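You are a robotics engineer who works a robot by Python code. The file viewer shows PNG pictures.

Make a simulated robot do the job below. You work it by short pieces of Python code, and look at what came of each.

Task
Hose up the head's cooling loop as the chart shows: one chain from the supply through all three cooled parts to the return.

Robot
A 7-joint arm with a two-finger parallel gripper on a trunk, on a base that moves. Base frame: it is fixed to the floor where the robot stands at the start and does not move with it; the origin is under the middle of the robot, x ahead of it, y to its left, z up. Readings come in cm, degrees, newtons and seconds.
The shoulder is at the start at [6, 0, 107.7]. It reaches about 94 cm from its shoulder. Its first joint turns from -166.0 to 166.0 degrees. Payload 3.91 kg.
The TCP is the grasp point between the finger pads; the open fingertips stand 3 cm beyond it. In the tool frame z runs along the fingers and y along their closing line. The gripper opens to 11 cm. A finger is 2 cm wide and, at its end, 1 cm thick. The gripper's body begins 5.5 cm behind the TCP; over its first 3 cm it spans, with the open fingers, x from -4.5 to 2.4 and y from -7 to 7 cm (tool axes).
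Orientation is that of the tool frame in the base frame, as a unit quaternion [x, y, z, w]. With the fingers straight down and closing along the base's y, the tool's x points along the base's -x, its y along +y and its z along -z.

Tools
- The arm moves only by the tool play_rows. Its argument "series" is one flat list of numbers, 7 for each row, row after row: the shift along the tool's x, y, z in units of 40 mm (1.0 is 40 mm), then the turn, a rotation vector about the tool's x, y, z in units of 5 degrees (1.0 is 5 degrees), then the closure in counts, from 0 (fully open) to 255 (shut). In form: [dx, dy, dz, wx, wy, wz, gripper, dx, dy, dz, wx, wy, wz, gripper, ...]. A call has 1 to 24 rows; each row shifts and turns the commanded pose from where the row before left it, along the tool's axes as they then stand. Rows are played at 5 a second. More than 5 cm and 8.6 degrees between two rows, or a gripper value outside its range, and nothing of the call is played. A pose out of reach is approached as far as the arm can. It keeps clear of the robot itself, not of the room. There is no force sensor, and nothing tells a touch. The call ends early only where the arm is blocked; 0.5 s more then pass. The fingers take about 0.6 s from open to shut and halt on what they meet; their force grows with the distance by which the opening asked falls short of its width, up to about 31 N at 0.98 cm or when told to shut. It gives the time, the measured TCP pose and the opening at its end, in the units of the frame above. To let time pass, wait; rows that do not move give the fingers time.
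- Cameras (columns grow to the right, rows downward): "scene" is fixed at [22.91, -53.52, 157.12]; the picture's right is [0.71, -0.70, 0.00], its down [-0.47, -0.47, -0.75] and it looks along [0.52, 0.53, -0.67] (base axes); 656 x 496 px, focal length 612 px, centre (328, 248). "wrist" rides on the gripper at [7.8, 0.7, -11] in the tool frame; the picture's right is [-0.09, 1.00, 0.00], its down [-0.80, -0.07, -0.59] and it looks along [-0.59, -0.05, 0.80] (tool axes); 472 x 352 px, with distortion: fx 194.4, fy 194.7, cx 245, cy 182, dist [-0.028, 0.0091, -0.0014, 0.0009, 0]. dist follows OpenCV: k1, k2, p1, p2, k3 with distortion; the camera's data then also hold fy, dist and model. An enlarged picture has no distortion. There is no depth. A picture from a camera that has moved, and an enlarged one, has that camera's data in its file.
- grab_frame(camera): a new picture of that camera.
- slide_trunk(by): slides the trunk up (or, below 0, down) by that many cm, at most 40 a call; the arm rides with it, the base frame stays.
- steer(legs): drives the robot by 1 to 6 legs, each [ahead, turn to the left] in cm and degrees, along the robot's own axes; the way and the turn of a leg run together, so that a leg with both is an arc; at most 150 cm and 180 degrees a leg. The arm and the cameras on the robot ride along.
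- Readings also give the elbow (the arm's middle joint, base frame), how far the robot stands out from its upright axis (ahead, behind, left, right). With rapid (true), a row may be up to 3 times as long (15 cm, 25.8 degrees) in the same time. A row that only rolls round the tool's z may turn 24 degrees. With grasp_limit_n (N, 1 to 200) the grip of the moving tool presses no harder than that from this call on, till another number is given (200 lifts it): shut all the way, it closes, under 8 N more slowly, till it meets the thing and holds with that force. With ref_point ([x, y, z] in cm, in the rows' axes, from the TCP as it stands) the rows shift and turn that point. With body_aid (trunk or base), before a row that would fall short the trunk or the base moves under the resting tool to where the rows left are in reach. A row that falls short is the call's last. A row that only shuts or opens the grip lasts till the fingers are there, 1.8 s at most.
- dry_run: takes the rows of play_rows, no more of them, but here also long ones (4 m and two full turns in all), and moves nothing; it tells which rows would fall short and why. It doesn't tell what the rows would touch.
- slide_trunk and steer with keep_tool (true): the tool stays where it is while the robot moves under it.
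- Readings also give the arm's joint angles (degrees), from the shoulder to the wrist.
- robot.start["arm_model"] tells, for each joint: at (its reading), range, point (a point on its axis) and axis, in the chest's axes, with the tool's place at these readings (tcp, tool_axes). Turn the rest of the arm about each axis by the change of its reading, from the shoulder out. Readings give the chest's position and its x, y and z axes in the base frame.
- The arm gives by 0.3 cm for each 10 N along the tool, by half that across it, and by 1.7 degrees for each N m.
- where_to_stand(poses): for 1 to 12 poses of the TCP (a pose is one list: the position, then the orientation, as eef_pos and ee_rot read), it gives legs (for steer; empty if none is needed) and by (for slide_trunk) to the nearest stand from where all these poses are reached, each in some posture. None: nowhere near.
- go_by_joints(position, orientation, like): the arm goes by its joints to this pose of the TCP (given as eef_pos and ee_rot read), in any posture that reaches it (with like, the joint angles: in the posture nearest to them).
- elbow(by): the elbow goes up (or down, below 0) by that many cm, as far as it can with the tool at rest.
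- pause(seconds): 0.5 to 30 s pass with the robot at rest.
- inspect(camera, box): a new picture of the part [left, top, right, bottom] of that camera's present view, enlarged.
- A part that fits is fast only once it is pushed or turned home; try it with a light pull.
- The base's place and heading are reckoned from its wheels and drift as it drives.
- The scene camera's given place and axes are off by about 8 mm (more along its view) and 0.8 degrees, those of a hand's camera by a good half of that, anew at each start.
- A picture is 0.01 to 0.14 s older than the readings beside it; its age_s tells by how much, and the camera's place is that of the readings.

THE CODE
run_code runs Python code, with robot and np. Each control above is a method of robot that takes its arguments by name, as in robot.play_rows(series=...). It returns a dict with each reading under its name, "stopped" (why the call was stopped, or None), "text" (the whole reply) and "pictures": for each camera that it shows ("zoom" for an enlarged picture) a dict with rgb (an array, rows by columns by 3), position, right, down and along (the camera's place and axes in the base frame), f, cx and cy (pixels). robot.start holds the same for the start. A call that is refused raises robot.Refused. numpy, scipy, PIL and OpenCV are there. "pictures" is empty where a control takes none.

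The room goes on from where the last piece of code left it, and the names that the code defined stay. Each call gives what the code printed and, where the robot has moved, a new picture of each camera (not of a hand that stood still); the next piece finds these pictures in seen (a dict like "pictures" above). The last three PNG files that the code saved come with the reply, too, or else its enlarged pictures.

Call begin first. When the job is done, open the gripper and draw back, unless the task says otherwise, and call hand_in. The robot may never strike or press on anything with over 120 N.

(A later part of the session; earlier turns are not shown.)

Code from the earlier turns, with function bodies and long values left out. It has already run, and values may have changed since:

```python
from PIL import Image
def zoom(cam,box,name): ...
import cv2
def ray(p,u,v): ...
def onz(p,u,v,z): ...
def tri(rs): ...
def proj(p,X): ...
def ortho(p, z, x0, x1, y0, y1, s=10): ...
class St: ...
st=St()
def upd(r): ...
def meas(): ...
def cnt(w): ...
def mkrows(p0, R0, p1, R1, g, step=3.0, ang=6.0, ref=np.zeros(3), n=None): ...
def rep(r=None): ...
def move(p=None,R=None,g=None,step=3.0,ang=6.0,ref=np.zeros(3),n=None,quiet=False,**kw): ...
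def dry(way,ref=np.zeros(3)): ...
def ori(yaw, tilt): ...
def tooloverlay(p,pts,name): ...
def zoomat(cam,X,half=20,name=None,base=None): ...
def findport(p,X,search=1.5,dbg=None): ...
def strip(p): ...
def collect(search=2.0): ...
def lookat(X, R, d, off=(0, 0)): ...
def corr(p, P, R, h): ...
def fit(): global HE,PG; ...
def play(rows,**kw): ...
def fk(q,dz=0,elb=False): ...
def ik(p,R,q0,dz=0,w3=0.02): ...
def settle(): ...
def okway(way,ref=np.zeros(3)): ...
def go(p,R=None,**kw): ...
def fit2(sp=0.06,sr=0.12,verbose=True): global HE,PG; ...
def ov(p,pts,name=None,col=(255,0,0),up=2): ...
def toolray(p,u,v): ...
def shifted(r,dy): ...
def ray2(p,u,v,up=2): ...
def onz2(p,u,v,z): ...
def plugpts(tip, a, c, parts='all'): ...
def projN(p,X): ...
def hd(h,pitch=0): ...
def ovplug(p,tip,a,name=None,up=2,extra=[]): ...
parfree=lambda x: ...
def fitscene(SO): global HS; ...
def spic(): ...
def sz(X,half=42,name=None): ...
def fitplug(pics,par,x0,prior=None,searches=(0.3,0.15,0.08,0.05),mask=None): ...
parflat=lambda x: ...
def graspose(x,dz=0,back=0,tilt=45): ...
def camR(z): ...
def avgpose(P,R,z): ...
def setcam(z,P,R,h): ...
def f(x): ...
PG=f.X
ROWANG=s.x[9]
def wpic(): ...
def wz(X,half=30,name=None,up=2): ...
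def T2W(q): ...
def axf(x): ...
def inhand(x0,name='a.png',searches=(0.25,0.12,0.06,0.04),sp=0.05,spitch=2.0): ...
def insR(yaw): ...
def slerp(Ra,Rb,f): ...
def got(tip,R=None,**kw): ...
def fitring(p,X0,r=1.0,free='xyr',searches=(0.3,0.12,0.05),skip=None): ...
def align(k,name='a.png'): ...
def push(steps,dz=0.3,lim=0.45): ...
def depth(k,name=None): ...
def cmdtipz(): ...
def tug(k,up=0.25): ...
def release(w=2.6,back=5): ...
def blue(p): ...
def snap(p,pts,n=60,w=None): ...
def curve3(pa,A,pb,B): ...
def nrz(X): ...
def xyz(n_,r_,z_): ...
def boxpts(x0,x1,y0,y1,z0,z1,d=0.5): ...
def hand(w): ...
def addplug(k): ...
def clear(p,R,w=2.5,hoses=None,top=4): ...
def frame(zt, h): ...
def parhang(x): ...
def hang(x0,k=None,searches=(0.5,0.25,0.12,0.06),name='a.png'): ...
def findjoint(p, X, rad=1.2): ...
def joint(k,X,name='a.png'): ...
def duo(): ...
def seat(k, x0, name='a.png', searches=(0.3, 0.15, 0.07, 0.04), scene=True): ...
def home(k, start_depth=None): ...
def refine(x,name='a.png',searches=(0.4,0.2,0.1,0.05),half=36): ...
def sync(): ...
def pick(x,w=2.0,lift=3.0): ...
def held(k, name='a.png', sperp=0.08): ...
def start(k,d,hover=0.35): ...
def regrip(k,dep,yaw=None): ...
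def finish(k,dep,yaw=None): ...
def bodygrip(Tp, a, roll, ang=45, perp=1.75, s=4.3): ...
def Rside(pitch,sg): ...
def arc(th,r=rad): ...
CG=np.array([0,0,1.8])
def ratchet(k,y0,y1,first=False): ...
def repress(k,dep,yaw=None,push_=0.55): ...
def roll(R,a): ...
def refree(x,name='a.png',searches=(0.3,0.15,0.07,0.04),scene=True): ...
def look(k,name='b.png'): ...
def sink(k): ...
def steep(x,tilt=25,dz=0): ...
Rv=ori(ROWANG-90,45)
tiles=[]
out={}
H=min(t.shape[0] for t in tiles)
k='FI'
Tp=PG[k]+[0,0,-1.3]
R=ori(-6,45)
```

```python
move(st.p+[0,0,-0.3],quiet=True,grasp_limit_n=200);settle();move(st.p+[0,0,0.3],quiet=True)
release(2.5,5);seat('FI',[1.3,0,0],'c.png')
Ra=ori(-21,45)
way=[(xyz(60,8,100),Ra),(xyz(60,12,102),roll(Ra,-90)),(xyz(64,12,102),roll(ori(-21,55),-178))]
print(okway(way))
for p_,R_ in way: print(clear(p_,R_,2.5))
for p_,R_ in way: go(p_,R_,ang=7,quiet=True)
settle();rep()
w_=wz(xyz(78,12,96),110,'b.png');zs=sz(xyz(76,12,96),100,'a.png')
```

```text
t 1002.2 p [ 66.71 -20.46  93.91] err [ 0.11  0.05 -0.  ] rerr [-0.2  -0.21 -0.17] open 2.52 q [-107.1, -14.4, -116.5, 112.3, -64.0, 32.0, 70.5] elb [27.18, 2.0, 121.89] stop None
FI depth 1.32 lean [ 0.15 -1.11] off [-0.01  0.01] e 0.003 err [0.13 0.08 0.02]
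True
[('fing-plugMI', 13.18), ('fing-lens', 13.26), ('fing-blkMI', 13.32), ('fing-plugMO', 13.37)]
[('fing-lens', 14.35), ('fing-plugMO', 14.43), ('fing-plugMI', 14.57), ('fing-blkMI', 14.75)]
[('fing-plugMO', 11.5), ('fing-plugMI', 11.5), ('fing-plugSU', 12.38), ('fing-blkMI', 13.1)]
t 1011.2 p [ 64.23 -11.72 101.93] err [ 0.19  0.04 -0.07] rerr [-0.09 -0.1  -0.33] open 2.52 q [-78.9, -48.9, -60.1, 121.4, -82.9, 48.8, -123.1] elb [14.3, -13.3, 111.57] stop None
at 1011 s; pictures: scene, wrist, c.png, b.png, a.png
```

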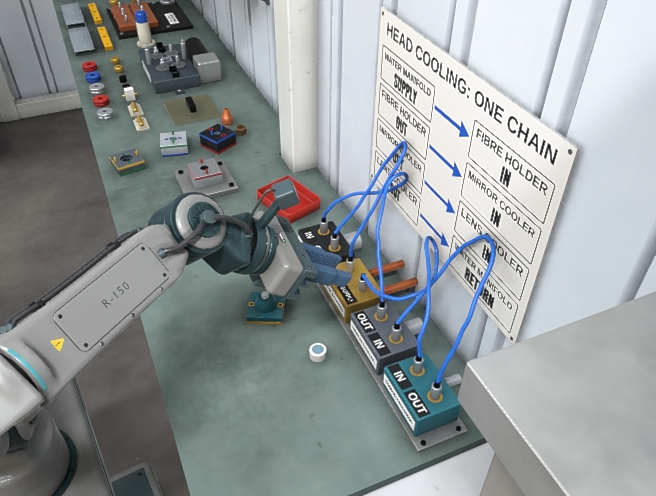

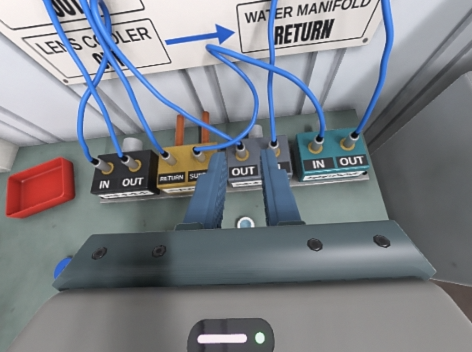

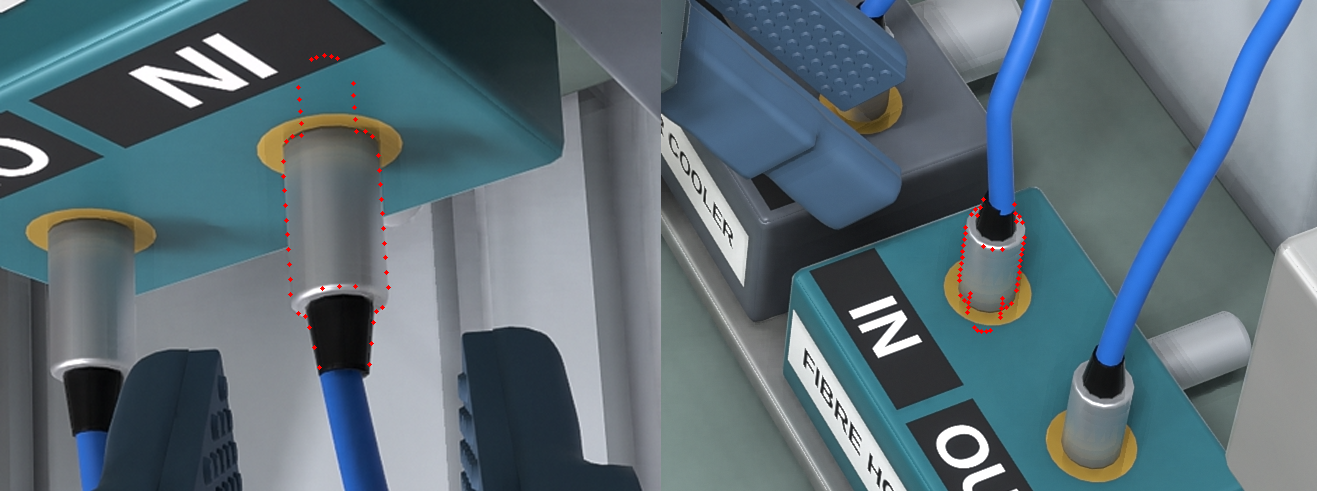

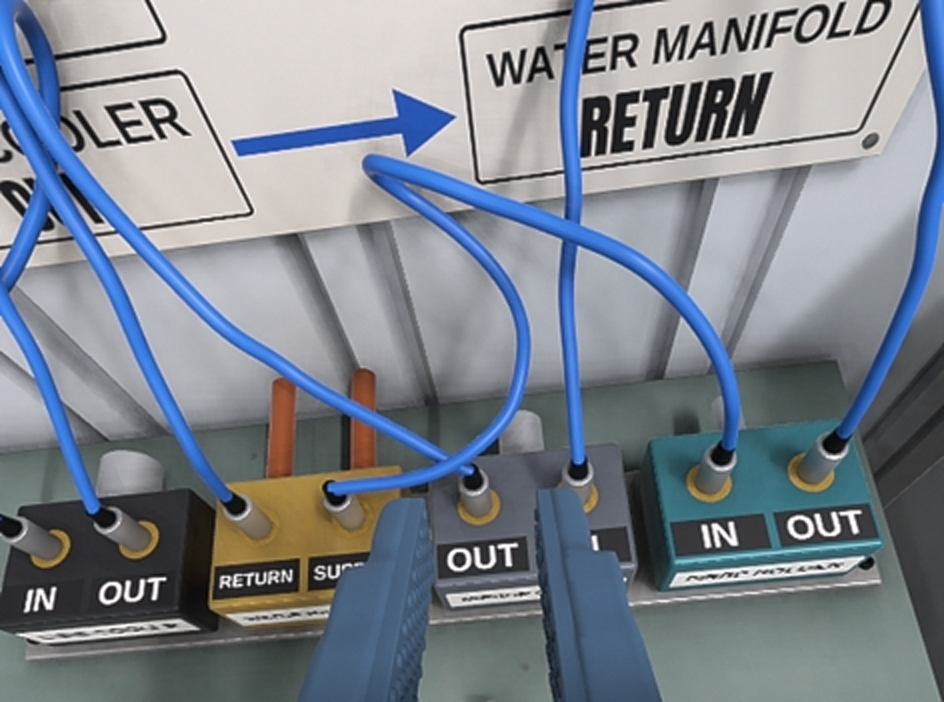

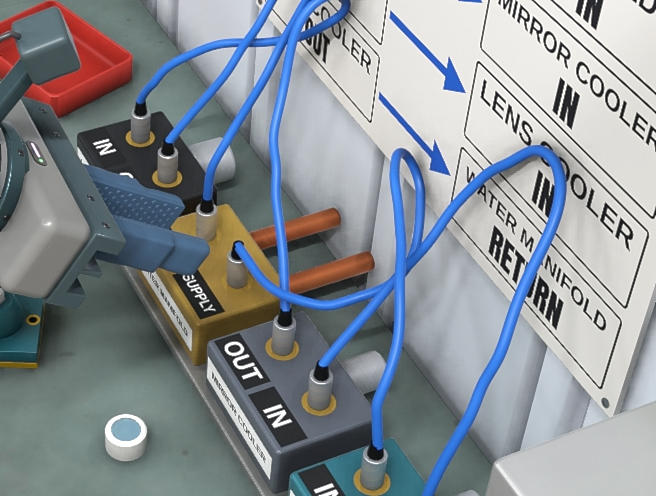

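```python
f2=lambda pts:[((u+.5)/2-.5,(v+.5)/2-.5) for u,v in pts]
Bw=snap(w_,f2([(731,440),(729,385),(700,325),(650,272),(590,240),(520,212),(450,188),(400,168),(374,160)]),n=60,w=4)
As=snap(zs,[(377,440),(378,410),(391,360),(400,300),(401,240),(396,190),(396,160),(402,152)],n=20,w=5)
C1=curve3(zs,As,w_,Bw);print(np.c_[nrz(C1[:,:3]),C1[:,3]].round(2))
Bw=snap(w_,f2([(372,166),(400,192),(450,228),(500,278),(522,340),(515,395),(480,445),(420,478),(345,488)]),n=60,w=4)
As=snap(zs,[(408,156),(418,190),(419,225),(405,268),(370,295),(325,305),(280,292),(245,255)],n=16,w=4)
C2=curve3(zs,As,w_,Bw);print(np.c_[nrz(C2[:,:3]),C2[:,3]].round(2))
```

```text
[[74.    1.91 90.81  0.01]
 [73.98  2.17 91.88  0.  ]
 [74.08  2.43 92.87  0.  ]
 [74.37  2.7  93.7   0.  ]
 [74.77  3.01 94.43  0.01]
 [75.2   3.38 95.06  0.  ]
 [75.63  3.82 95.63  0.  ]
 [76.03  4.35 96.17  0.01]
 [76.44  4.92 96.65  0.  ]
 [76.83  5.57 97.08  0.01]
 [77.27  6.31 97.45  0.  ]
 [77.79  7.11 97.71  0.  ]
 [78.29  7.98 97.94  0.  ]
 [78.77  8.91 98.13  0.  ]
 [79.26  9.87 98.28  0.  ]
 [79.77 10.89 98.41  0.01]
 [80.26 11.96 98.56  0.  ]
 [80.71 13.03 98.77  0.01]
 [81.32 14.12 98.91  0.  ]
 [82.53 15.17 98.62  0.02]]
[[83.17 15.47 97.86  0.01]
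 [83.53 14.85 96.72  0.  ]
 [83.31 13.91 95.93  0.01]
 [82.82 12.91 95.3   0.01]
 [82.16 11.94 94.67  0.01]
 [81.41 11.17 94.    0.  ]
 [80.44 10.63 93.44  0.01]
 [79.26 10.34 93.05  0.01]
 [78.02 10.35 92.75  0.  ]
 [76.92 10.66 92.34  0.01]
 [75.94 11.27 91.9   0.01]
 [75.   12.04 91.75  0.  ]
 [74.15 12.95 91.78  0.  ]
 [73.4  13.89 92.08  0.  ]
 [72.29 13.85 93.8   0.  ]
 [73.94 18.43 90.46  0.  ]]
at 1011 s; pictures: none, as the robot has not moved
```

```python
def dens(P,k=3): return np.vstack([P[i]+(P[i+1]-P[i])*t for i in range(len(P)-1) for t in np.arange(k)/k])
HB2=dens(np.delete(C2[:,:3],14,0))
HA=dens(np.array([xyz(74.07,8.3,90.5),xyz(77,7.6,95.5),xyz(80,6.5,100.5),xyz(82.5,4,106)]),8)
HC2=dens(np.array([xyz(74.07,13.1,90.5),xyz(75,17,93.4),xyz(77,21,97.5),xyz(79,23.5,103)]),8)
Rs=Rside(25,-1);Xg=C1[15,:3];print(nrz(Xg))
for dX in (xyz(-9,0,4),xyz(0,0,0),xyz(-2,-1.5,3),xyz(-3.5,-3.5,5)):
    X=Xg+dX;print(nrz(X),clear(X-Rs.apply(CG),Rs,2.4,{'B2':HB2,'A':HA,'C':HC2},top=5))
print(okway([(xyz(66,11,104),Rs),(Xg,Rs),(Xg+xyz(-3.5,-3.5,5),Rs)],CG))
go(xyz(68,11,104),Rs,ref=CG,ang=7,g=cnt(2.4));go(Xg-Rs.apply([0,0,4]),Rs,ref=CG,step=1.5,quiet=True);settle()
wz(Xg,70,'b.png');sz(xyz(76,12,96),100,'a.png');
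```

```text
[79.77 10.89 98.41]
[ 70.77  10.89 102.41] [('fing-A', 7.74), ('fing-B2', 8.31), ('fing-C', 9.04), ('fing-plugMO', 9.42), ('fing-plugMI', 9.44)]
[79.77 10.89 98.41] [('fing-A', 2.08), ('fing-B2', 2.29), ('fing-wall', 2.41), ('body-B2', 4.58), ('body-A', 5.51)]
[ 77.77   9.39 101.41] [('fing-A', 1.55), ('fing-wall', 4.41), ('fing-B2', 5.85), ('body-B2', 8.41), ('fing-C', 8.57)]
[ 76.27   7.39 103.41] [('fing-A', 3.18), ('fing-wall', 5.91), ('fing-B2', 8.39), ('fing-plugMI', 10.15), ('fing-plugFI', 10.83)]
True
t 1014.2 p [ 65.98 -13.52 104.7 ] err [ 0.08  0.03 -0.06] rerr [-0.08  0.29 -0.31] open 2.36 q [-76.9, -46.0, -62.5, 120.3, -92.7, 39.0, -28.4] elb [13.87, -11.96, 112.59] stop None
at 1016 s; pictures: scene, wrist, b.png, a.png
```

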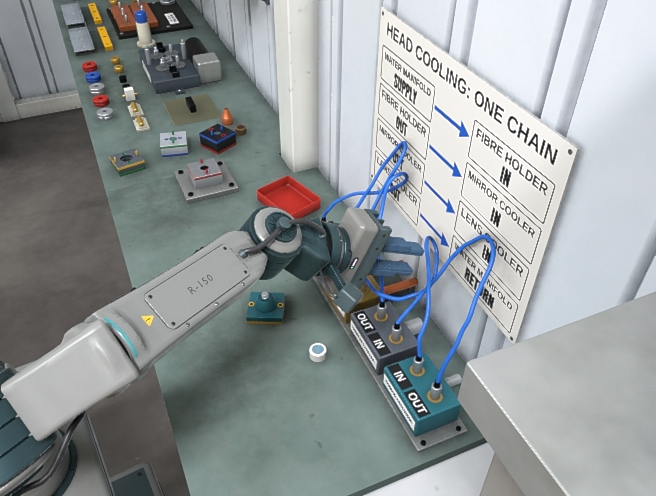

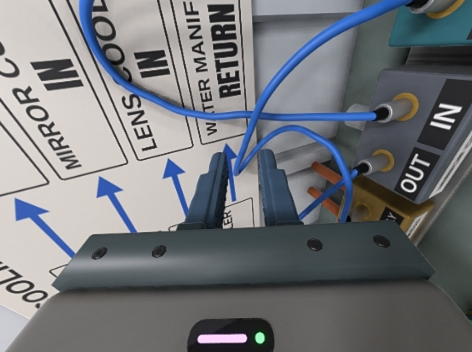

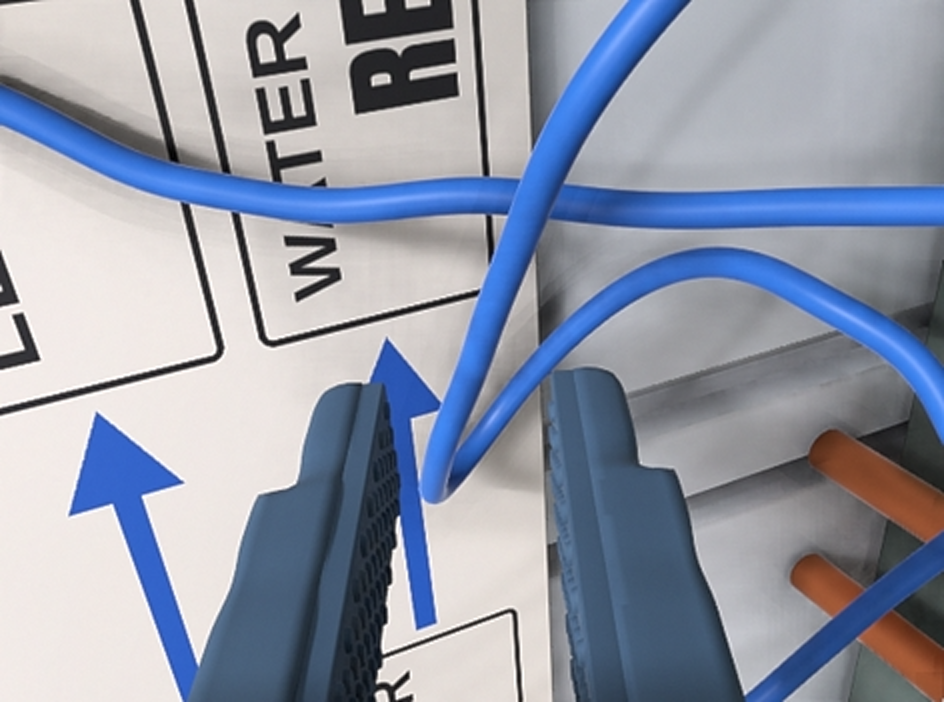

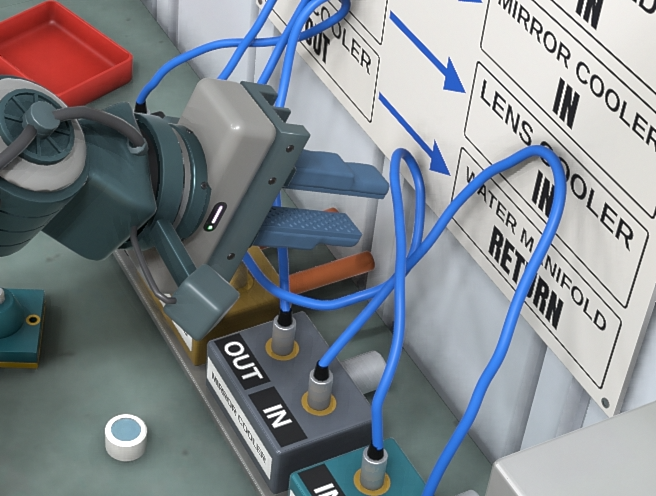

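```python
go(Xg,Rs,ref=CG,step=1.0,quiet=True)
move(g=cnt(0.5),quiet=True);settle();print(st.r['opening'])
root=xyz(74.07,1.9,90.5);v0=Xg-root;v1=xyz(1.5,6.3,11.5)
for f in (0.25,0.5,0.75,1.0):
    v=v0*(1-f)+v1*f;v*=13.1/np.linalg.norm(v)
    go(root+v,roll(Rs,40*f),ref=CG,step=0.8,ang=4,quiet=True)
settle();rep();sz(xyz(76,12,98),100,'a.png');
```

```text
0.51
t 1023.4 p [ 72.09 -18.81 102.8 ] err [0.16 0.11 0.12] rerr [-0.15  0.07 -0.24] open 0.51 q [-91.4, -52.3, -74.2, 110.1, -100.0, 40.7, 8.0] elb [20.21, -16.43, 108.96] stop None
at 1023 s; pictures: scene, wrist, a.png
```

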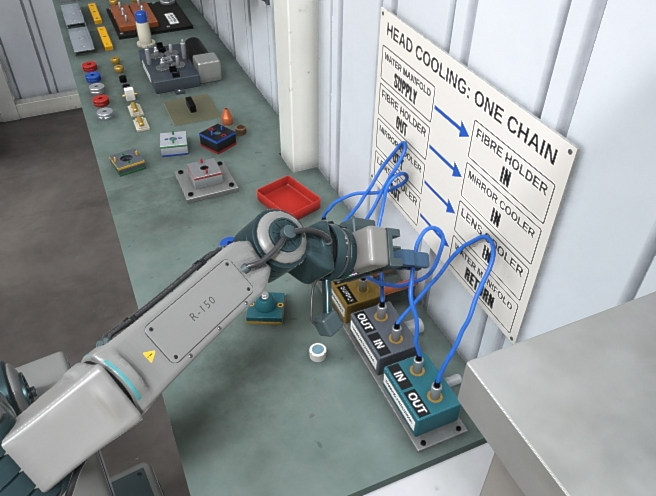

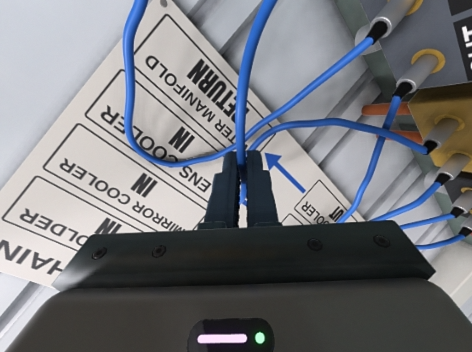

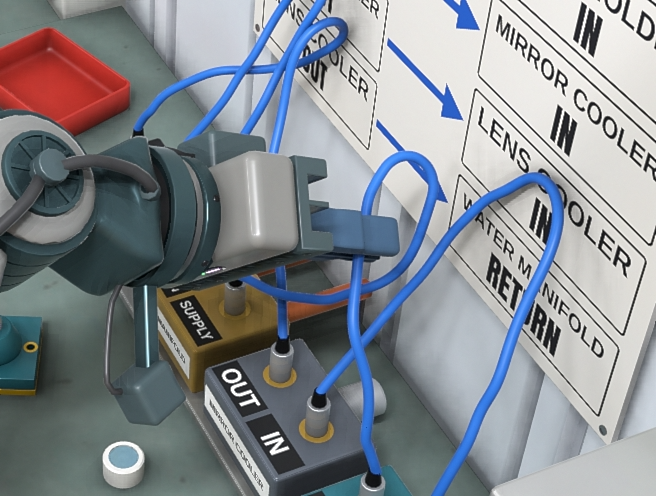

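```python
move(g=cnt(3.0),quiet=True);settle()
go(st.p+st.R.apply([0,0,-6]),step=1.2,quiet=True);upd(robot.pause(seconds=1.5));rep()
sz(xyz(76,12,98),100,'a.png');
```

```text
t 1027.3 p [ 67.13 -16.82 105.36] err [0.28 0.15 0.15] rerr [-0.2  -0.14 -0.33] open 2.99 q [-81.9, -51.8, -64.7, 115.6, -94.0, 42.7, 5.7] elb [15.14, -15.12, 109.73] stop None
at 1027 s; pictures: scene, wrist, a.png
```

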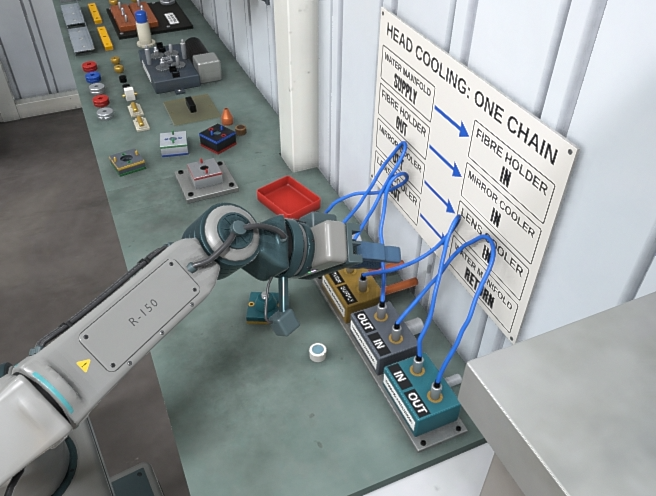

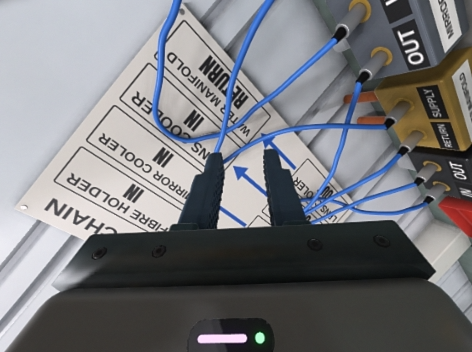

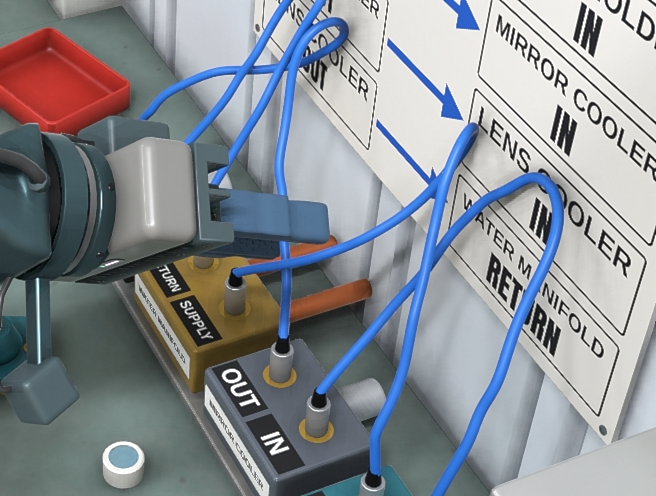

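```python
st.ih=np.array([1.80,0,4.28,45,0]);st.tip=st.ih[:3].copy()
got(PG['FI']+xyz(-10,3,8),Rv,quiet=True,g=cnt(2.5))
tiles=[]
for k in ['FO','FI','MI','MO','SU','RE','LO','LI']:
    got(PG[k]+xyz(-6,0,2.5),Rv,quiet=True)
    out[k]=seat(k,[1.3,0,0],'t.png');tiles.append(np.array(Image.open('t.png'))[:,130:530])
H=min(t.shape[0] for t in tiles)
Image.fromarray(np.vstack([np.hstack([t[:H] for t in tiles[:4]]),np.hstack([t[:H] for t in tiles[4:]])])).save('a.png')
```

```text
FO depth 1.33 lean [-0.65 -0.43] off [-0.02 -0.01] e 0.004 err [-0.06 -0.08  0.17]
FI depth 1.34 lean [-0.35 -1.21] off [-0.01  0.  ] e 0.004 err [0.25 0.02 0.25]
MI depth 1.30 lean [-0.15 -0.68] off [-0.02 -0.  ] e 0.004 err [ 0.06 -0.04  0.02]
MO depth 1.34 lean [-1.27 -0.14] off [-0.01 -0.  ] e 0.006 err [ 0.09  0.06 -0.  ]
SU depth 1.35 lean [ 0.19 -0.18] off [-0.01  0.01] e 0.005 err [ 0.23 -0.1   0.05]
RE depth 1.33 lean [-1.12  0.05] off [-0.02  0.01] e 0.006 err [ 0.24 -0.01 -0.04]
LO depth 1.34 lean [-1.4  -0.36] off [-0. -0.] e 0.005 err [ 0.15 -0.15 -0.13]
LI depth 1.34 lean [-0.74  0.54] off [ 0.01 -0.02] e 0.007 err [ 0.18 -0.01 -0.07]
at 1041 s; pictures: scene, wrist, t.png, a.png
```

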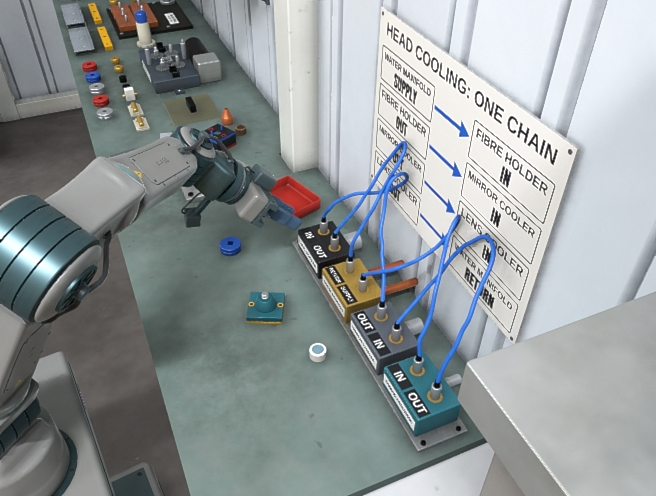

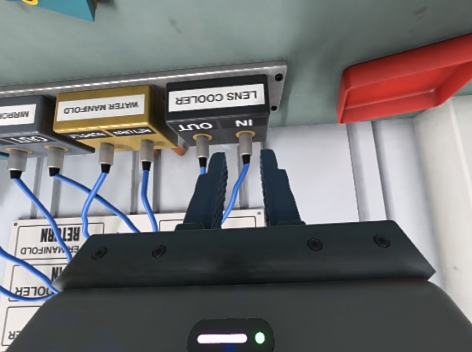

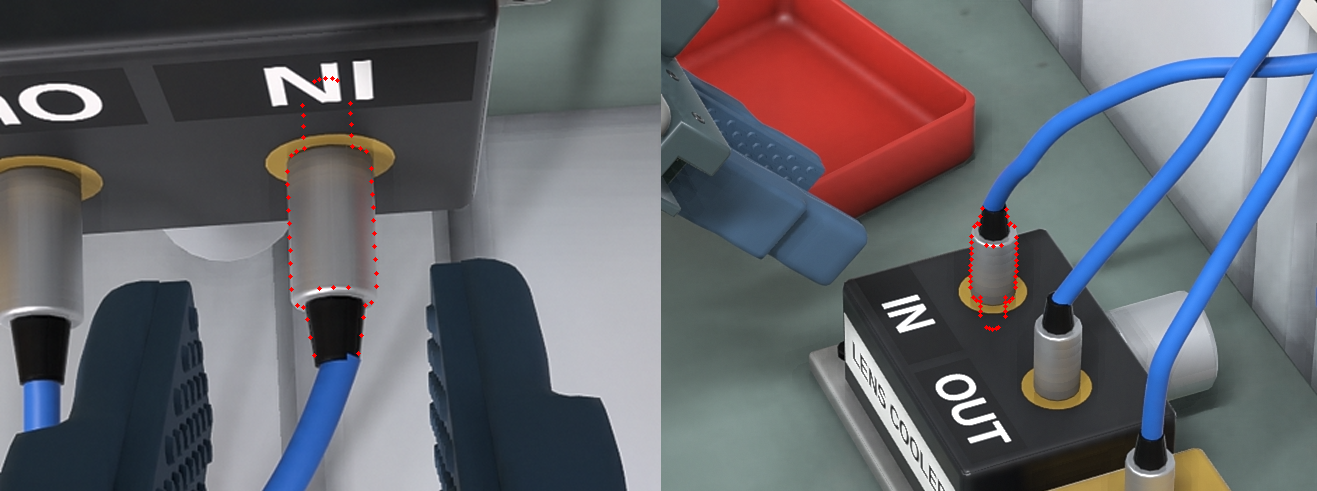

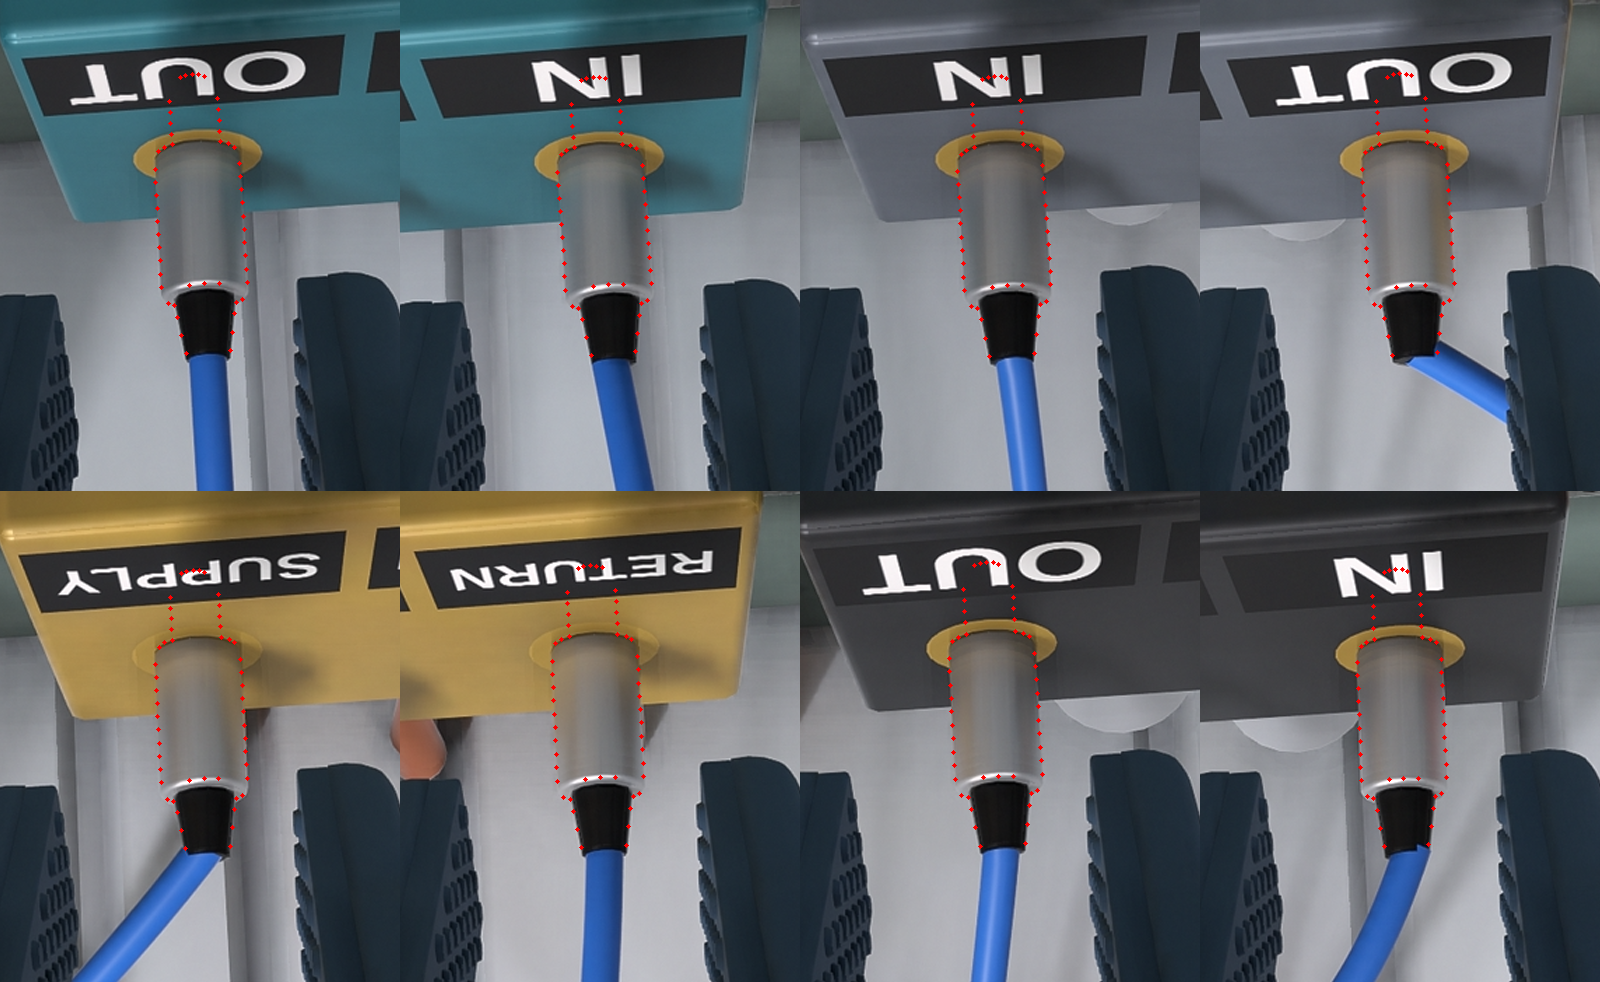

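```python
got(PG['MI']+xyz(-6,0,2.5),Rv,quiet=True,g=cnt(2.2))
got(PG['MI']+[0,0,-1.3]+Rv.apply([0,0,-4])+[0,0,0.3],Rv,quiet=True)
regrip('MI',1.30)
for i in range(4):
    move(st.p+[0,0,-0.22],step=0.2,quiet=True);settle();d=depth('MI');e=nrz(st.Pe-st.p);print('depth %.2f'%d,'err',e)
    if e[2]>0.6: break
move(st.p+[0,0,e[2]+0.2],step=0.25,quiet=True);settle();print('pull: depth %.2f'%depth('MI','a.png'),'err',nrz(st.Pe-st.p))
move(st.p+[0,0,-0.45],step=0.25,quiet=True);settle()
move(st.p+[0,0,0.2],quiet=True)
release(2.4,5);seat('MI',[1.3,0,0],'b.png');
```

```text
fix [0.07 0.   0.1 ] 0.004
t 1048.5 p [ 70.24 -18.08  90.01] err [-0.24  0.11 -0.07] rerr [-0.22  0.1   0.23] open 1.28 q [-95.5, -52.8, -85.3, 113.2, -87.4, 45.1, 49.9] elb [22.08, -17.67, 108.49] stop None
in hand shift [-0.09 -0.02]
depth 1.3
depth 1.31 err [-0.13 -0.04  0.14]
depth 1.31 err [-0.15 -0.01  0.41]
depth 1.34 err [-0.06 -0.04  0.52]
depth 1.34 err [-0.02 -0.01  0.78]
pull: depth 1.34 err [ 0.01 -0.01 -0.22]
t 1058.3 p [ 67.15 -16.87  93.93] err [-0.03  0.05 -0.04] rerr [-0.31 -0.15  0.33] open 2.38 q [-88.4, -50.9, -76.8, 115.5, -80.8, 47.9, 46.2] elb [19.08, -15.78, 109.71] stop None
MI depth 1.33 lean [ 0.1 -0.3] off [-0.02 -0.01] e 0.004 err [-0.03 -0.02 -0.04]
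at 1059 s; pictures: scene, wrist, c.png, a.png, b.png
```

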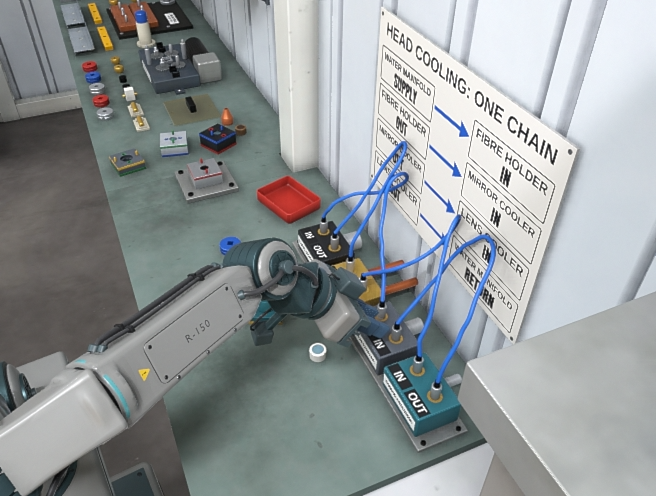

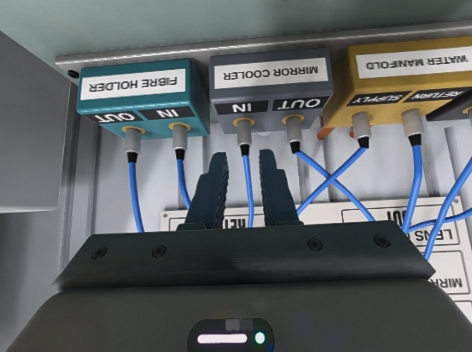

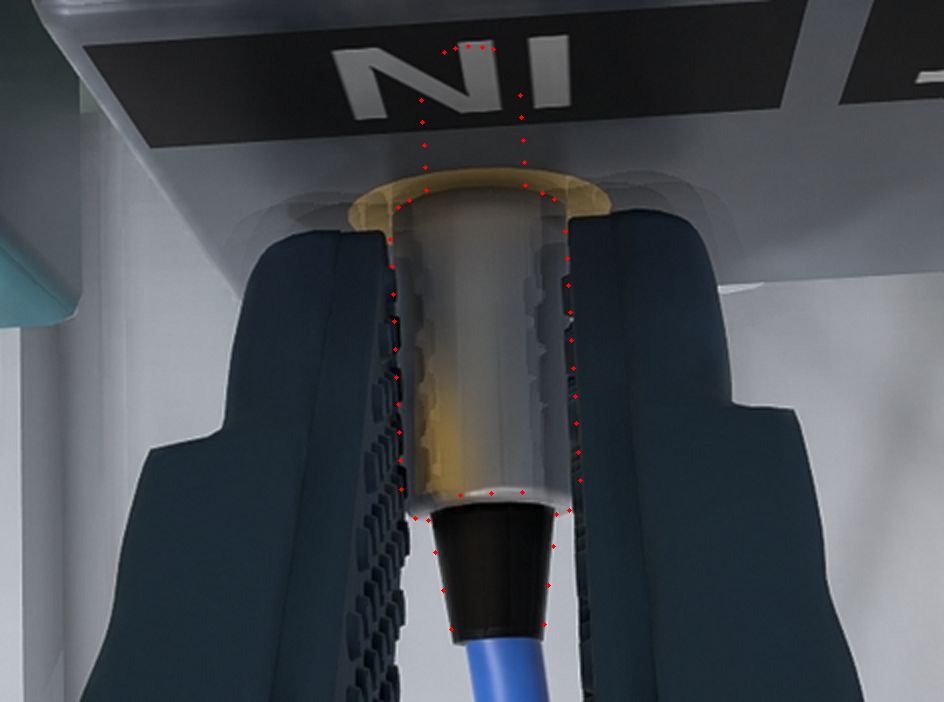

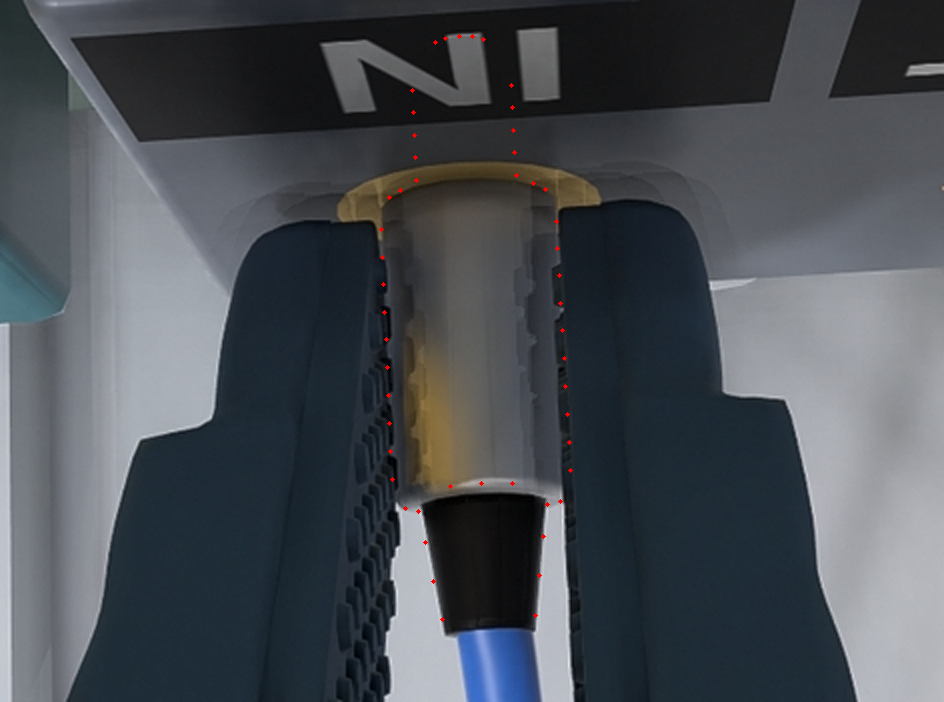

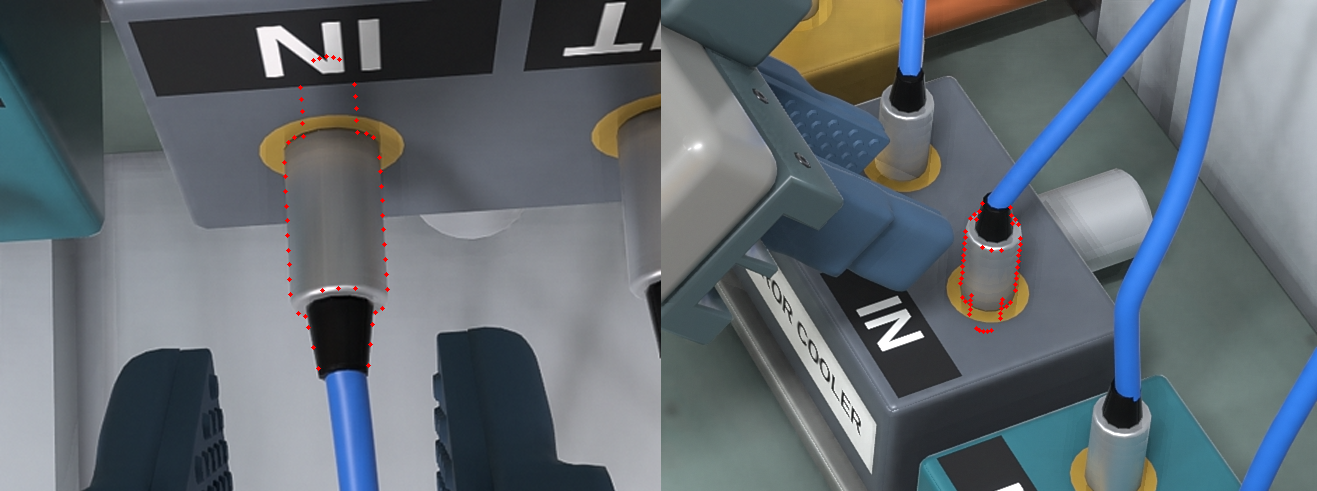

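```python
go(st.p+st.R.apply([0,0,-6])+xyz(-2,0,0),quiet=True)
Ra=ori(-21,45)
way=[(xyz(60,18,106),Ra),(xyz(58,18,108),roll(Ra,-90)),(xyz(57,17,108),roll(ori(-21,55),-178))]
print(okway(way))
for p_,R_ in way: go(p_,R_,ang=7,quiet=True)
move(g=0,quiet=True);upd(robot.pause(seconds=5));rep()
wz(xyz(78,16,97),125,'a.png')
s0=robot.start['pictures']['scene']['rgb'];s1=spic()['rgb']
Image.fromarray(cv2.resize(np.hstack([s0,s1]),None,fx=1.4,fy=1.4,interpolation=cv2.INTER_CUBIC)).save('b.png')
```

```text
True
t 1073.2 p [ 59.21  -4.61 107.87] err [-0.09 -0.02 -0.13] rerr [ 0.01 -0.08  0.25] open 10.95 q [-90.4, -60.7, -39.7, 122.9, -83.6, 79.0, -118.4] elb [17.65, -18.19, 106.43] stop None
at 1073 s; pictures: scene, wrist, a.png, b.png
```

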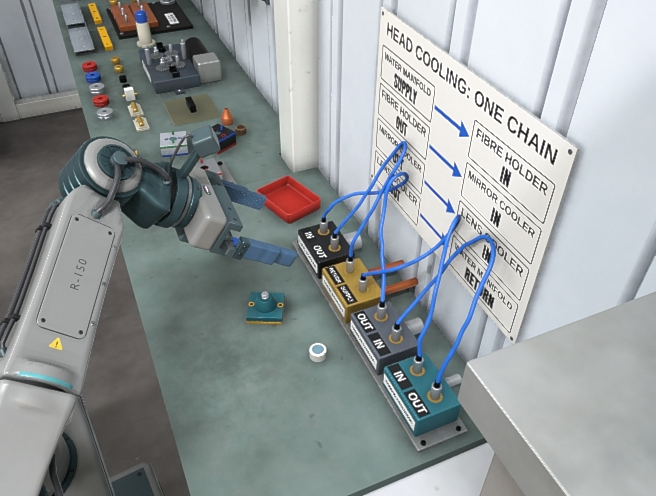

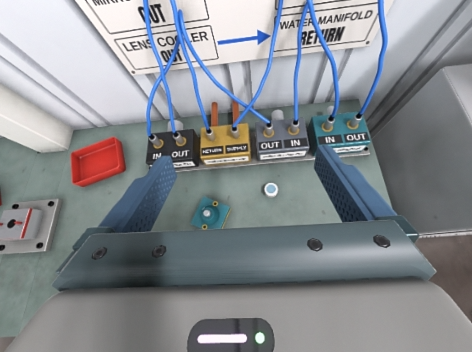

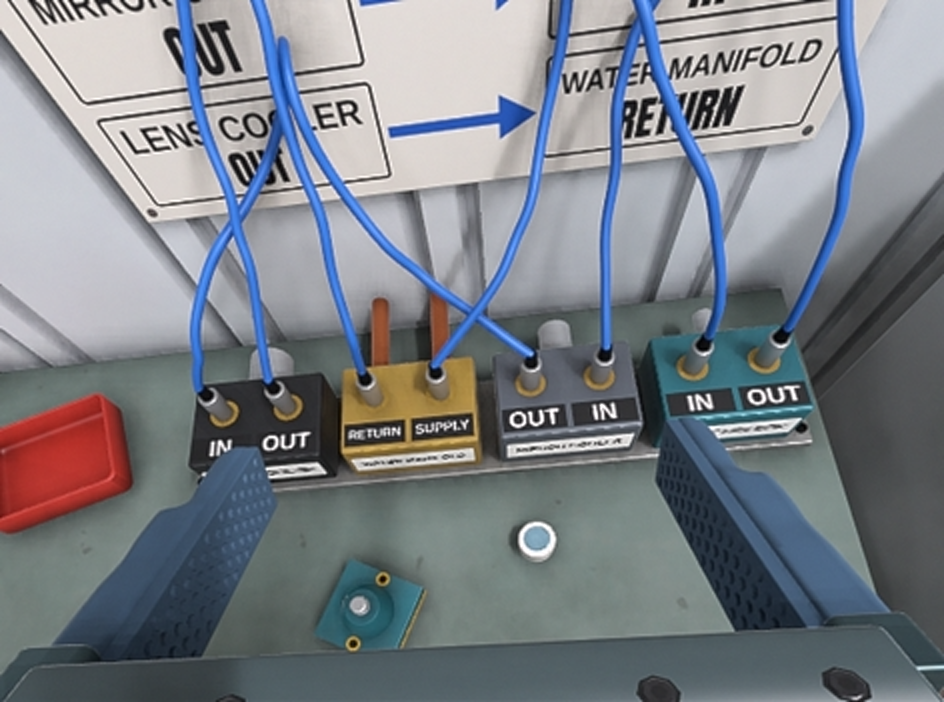

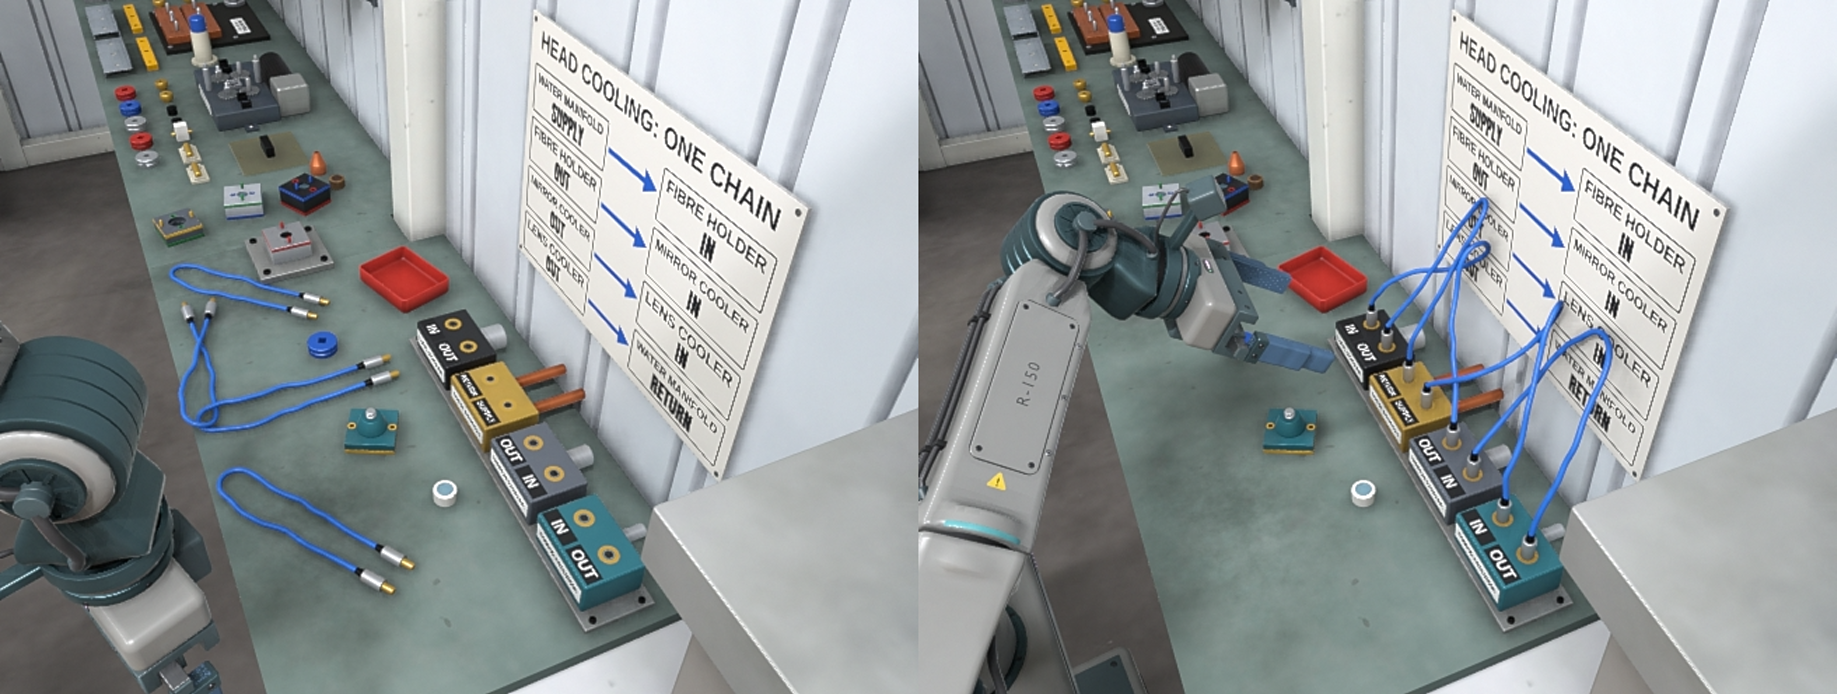

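```python
upd(robot.slide_trunk(by=22));sync();upd(robot.pause(seconds=2));rep()
s1=spic()['rgb']
cr=lambda s:cv2.resize(s[130:380,100:350],None,fx=3,fy=3,interpolation=cv2.INTER_CUBIC)
Image.fromarray(np.hstack([cr(s0),cr(s1)])).save('b.png')
wz(xyz(78,16,97),90,'a.png');
```

```text
t 1078.9 p [ 59.1   -4.51 129.86] err [-0.02  0.05 -0.07] rerr [ 0.05 -0.07  0.14] open 10.95 q [-90.5, -60.8, -39.6, 122.9, -83.6, 79.2, -118.4] elb [17.69, -18.81, 128.38] stop None
at 1079 s; pictures: scene, wrist, b.png, a.png
```

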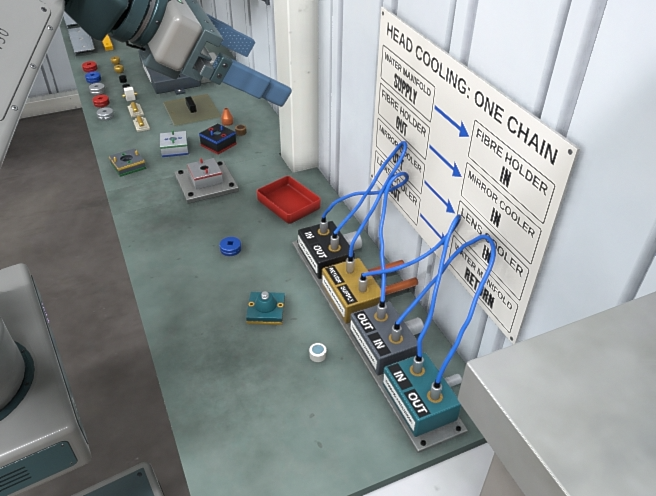

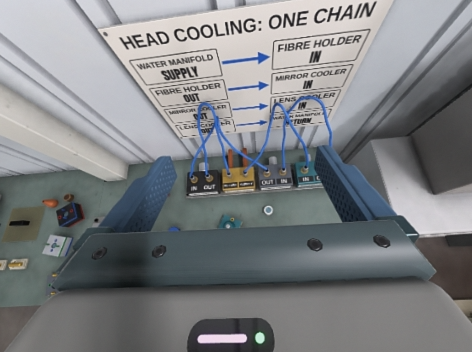

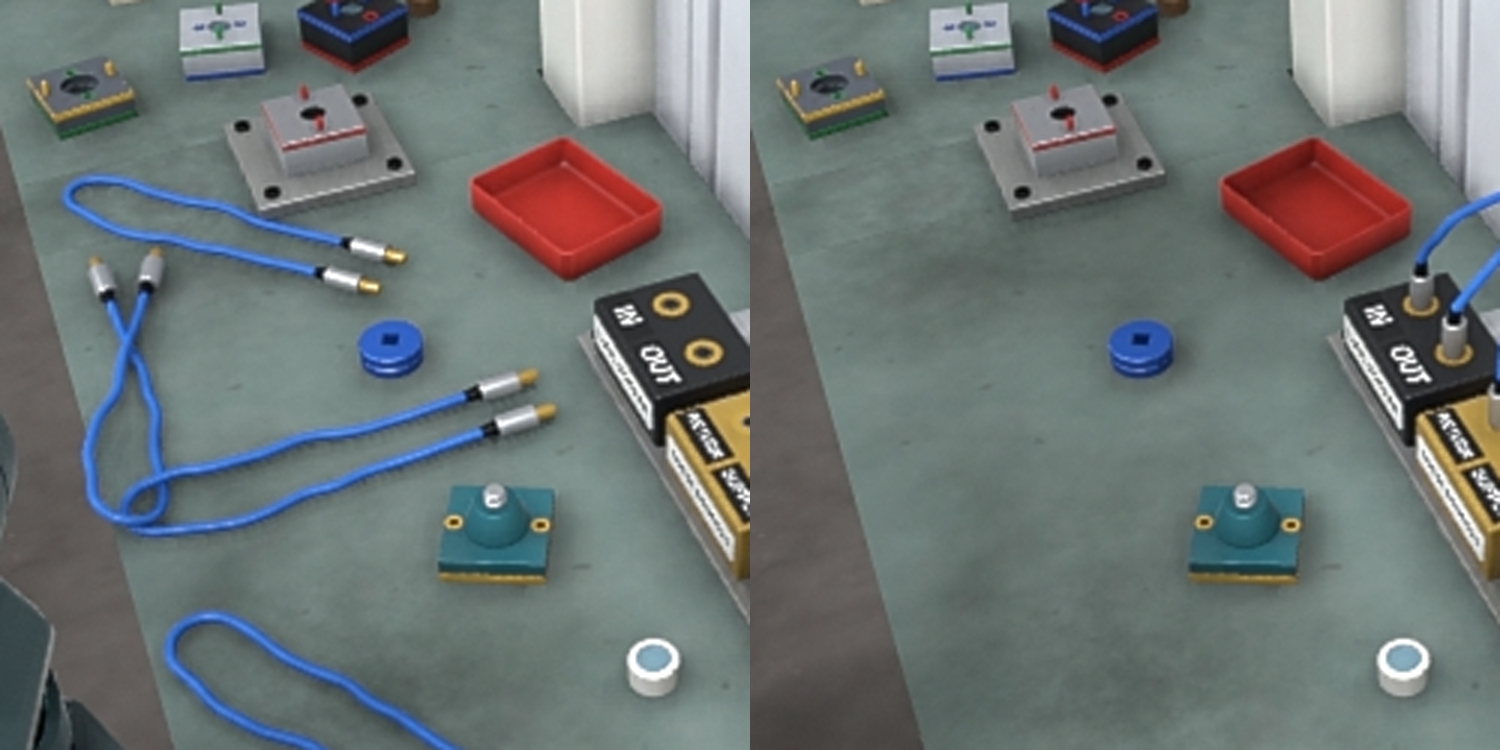

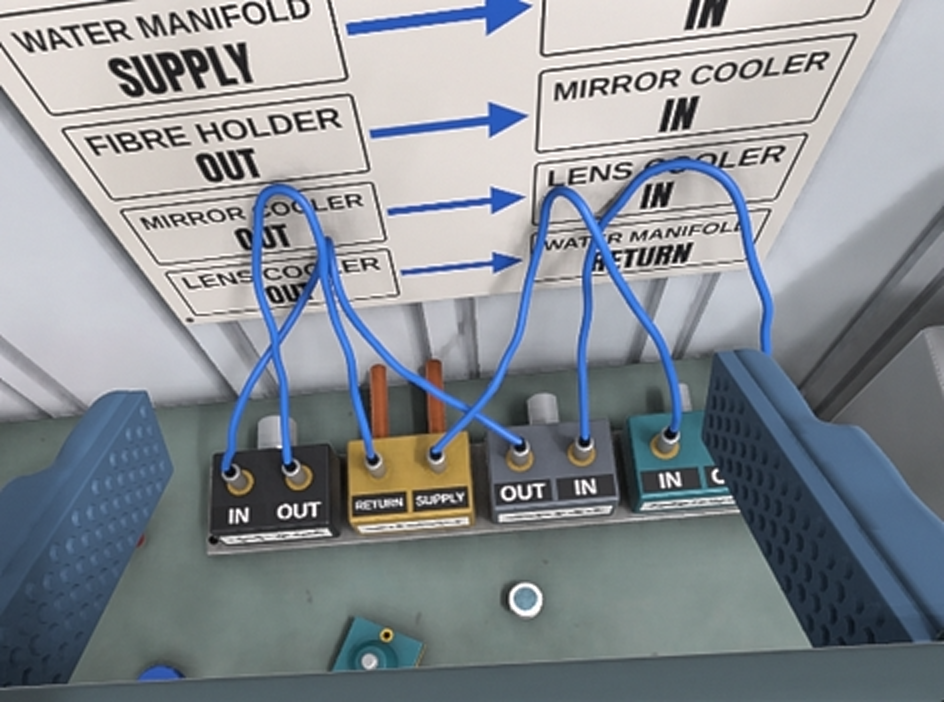

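Request:
hand_in()

```text
Handed in.
```

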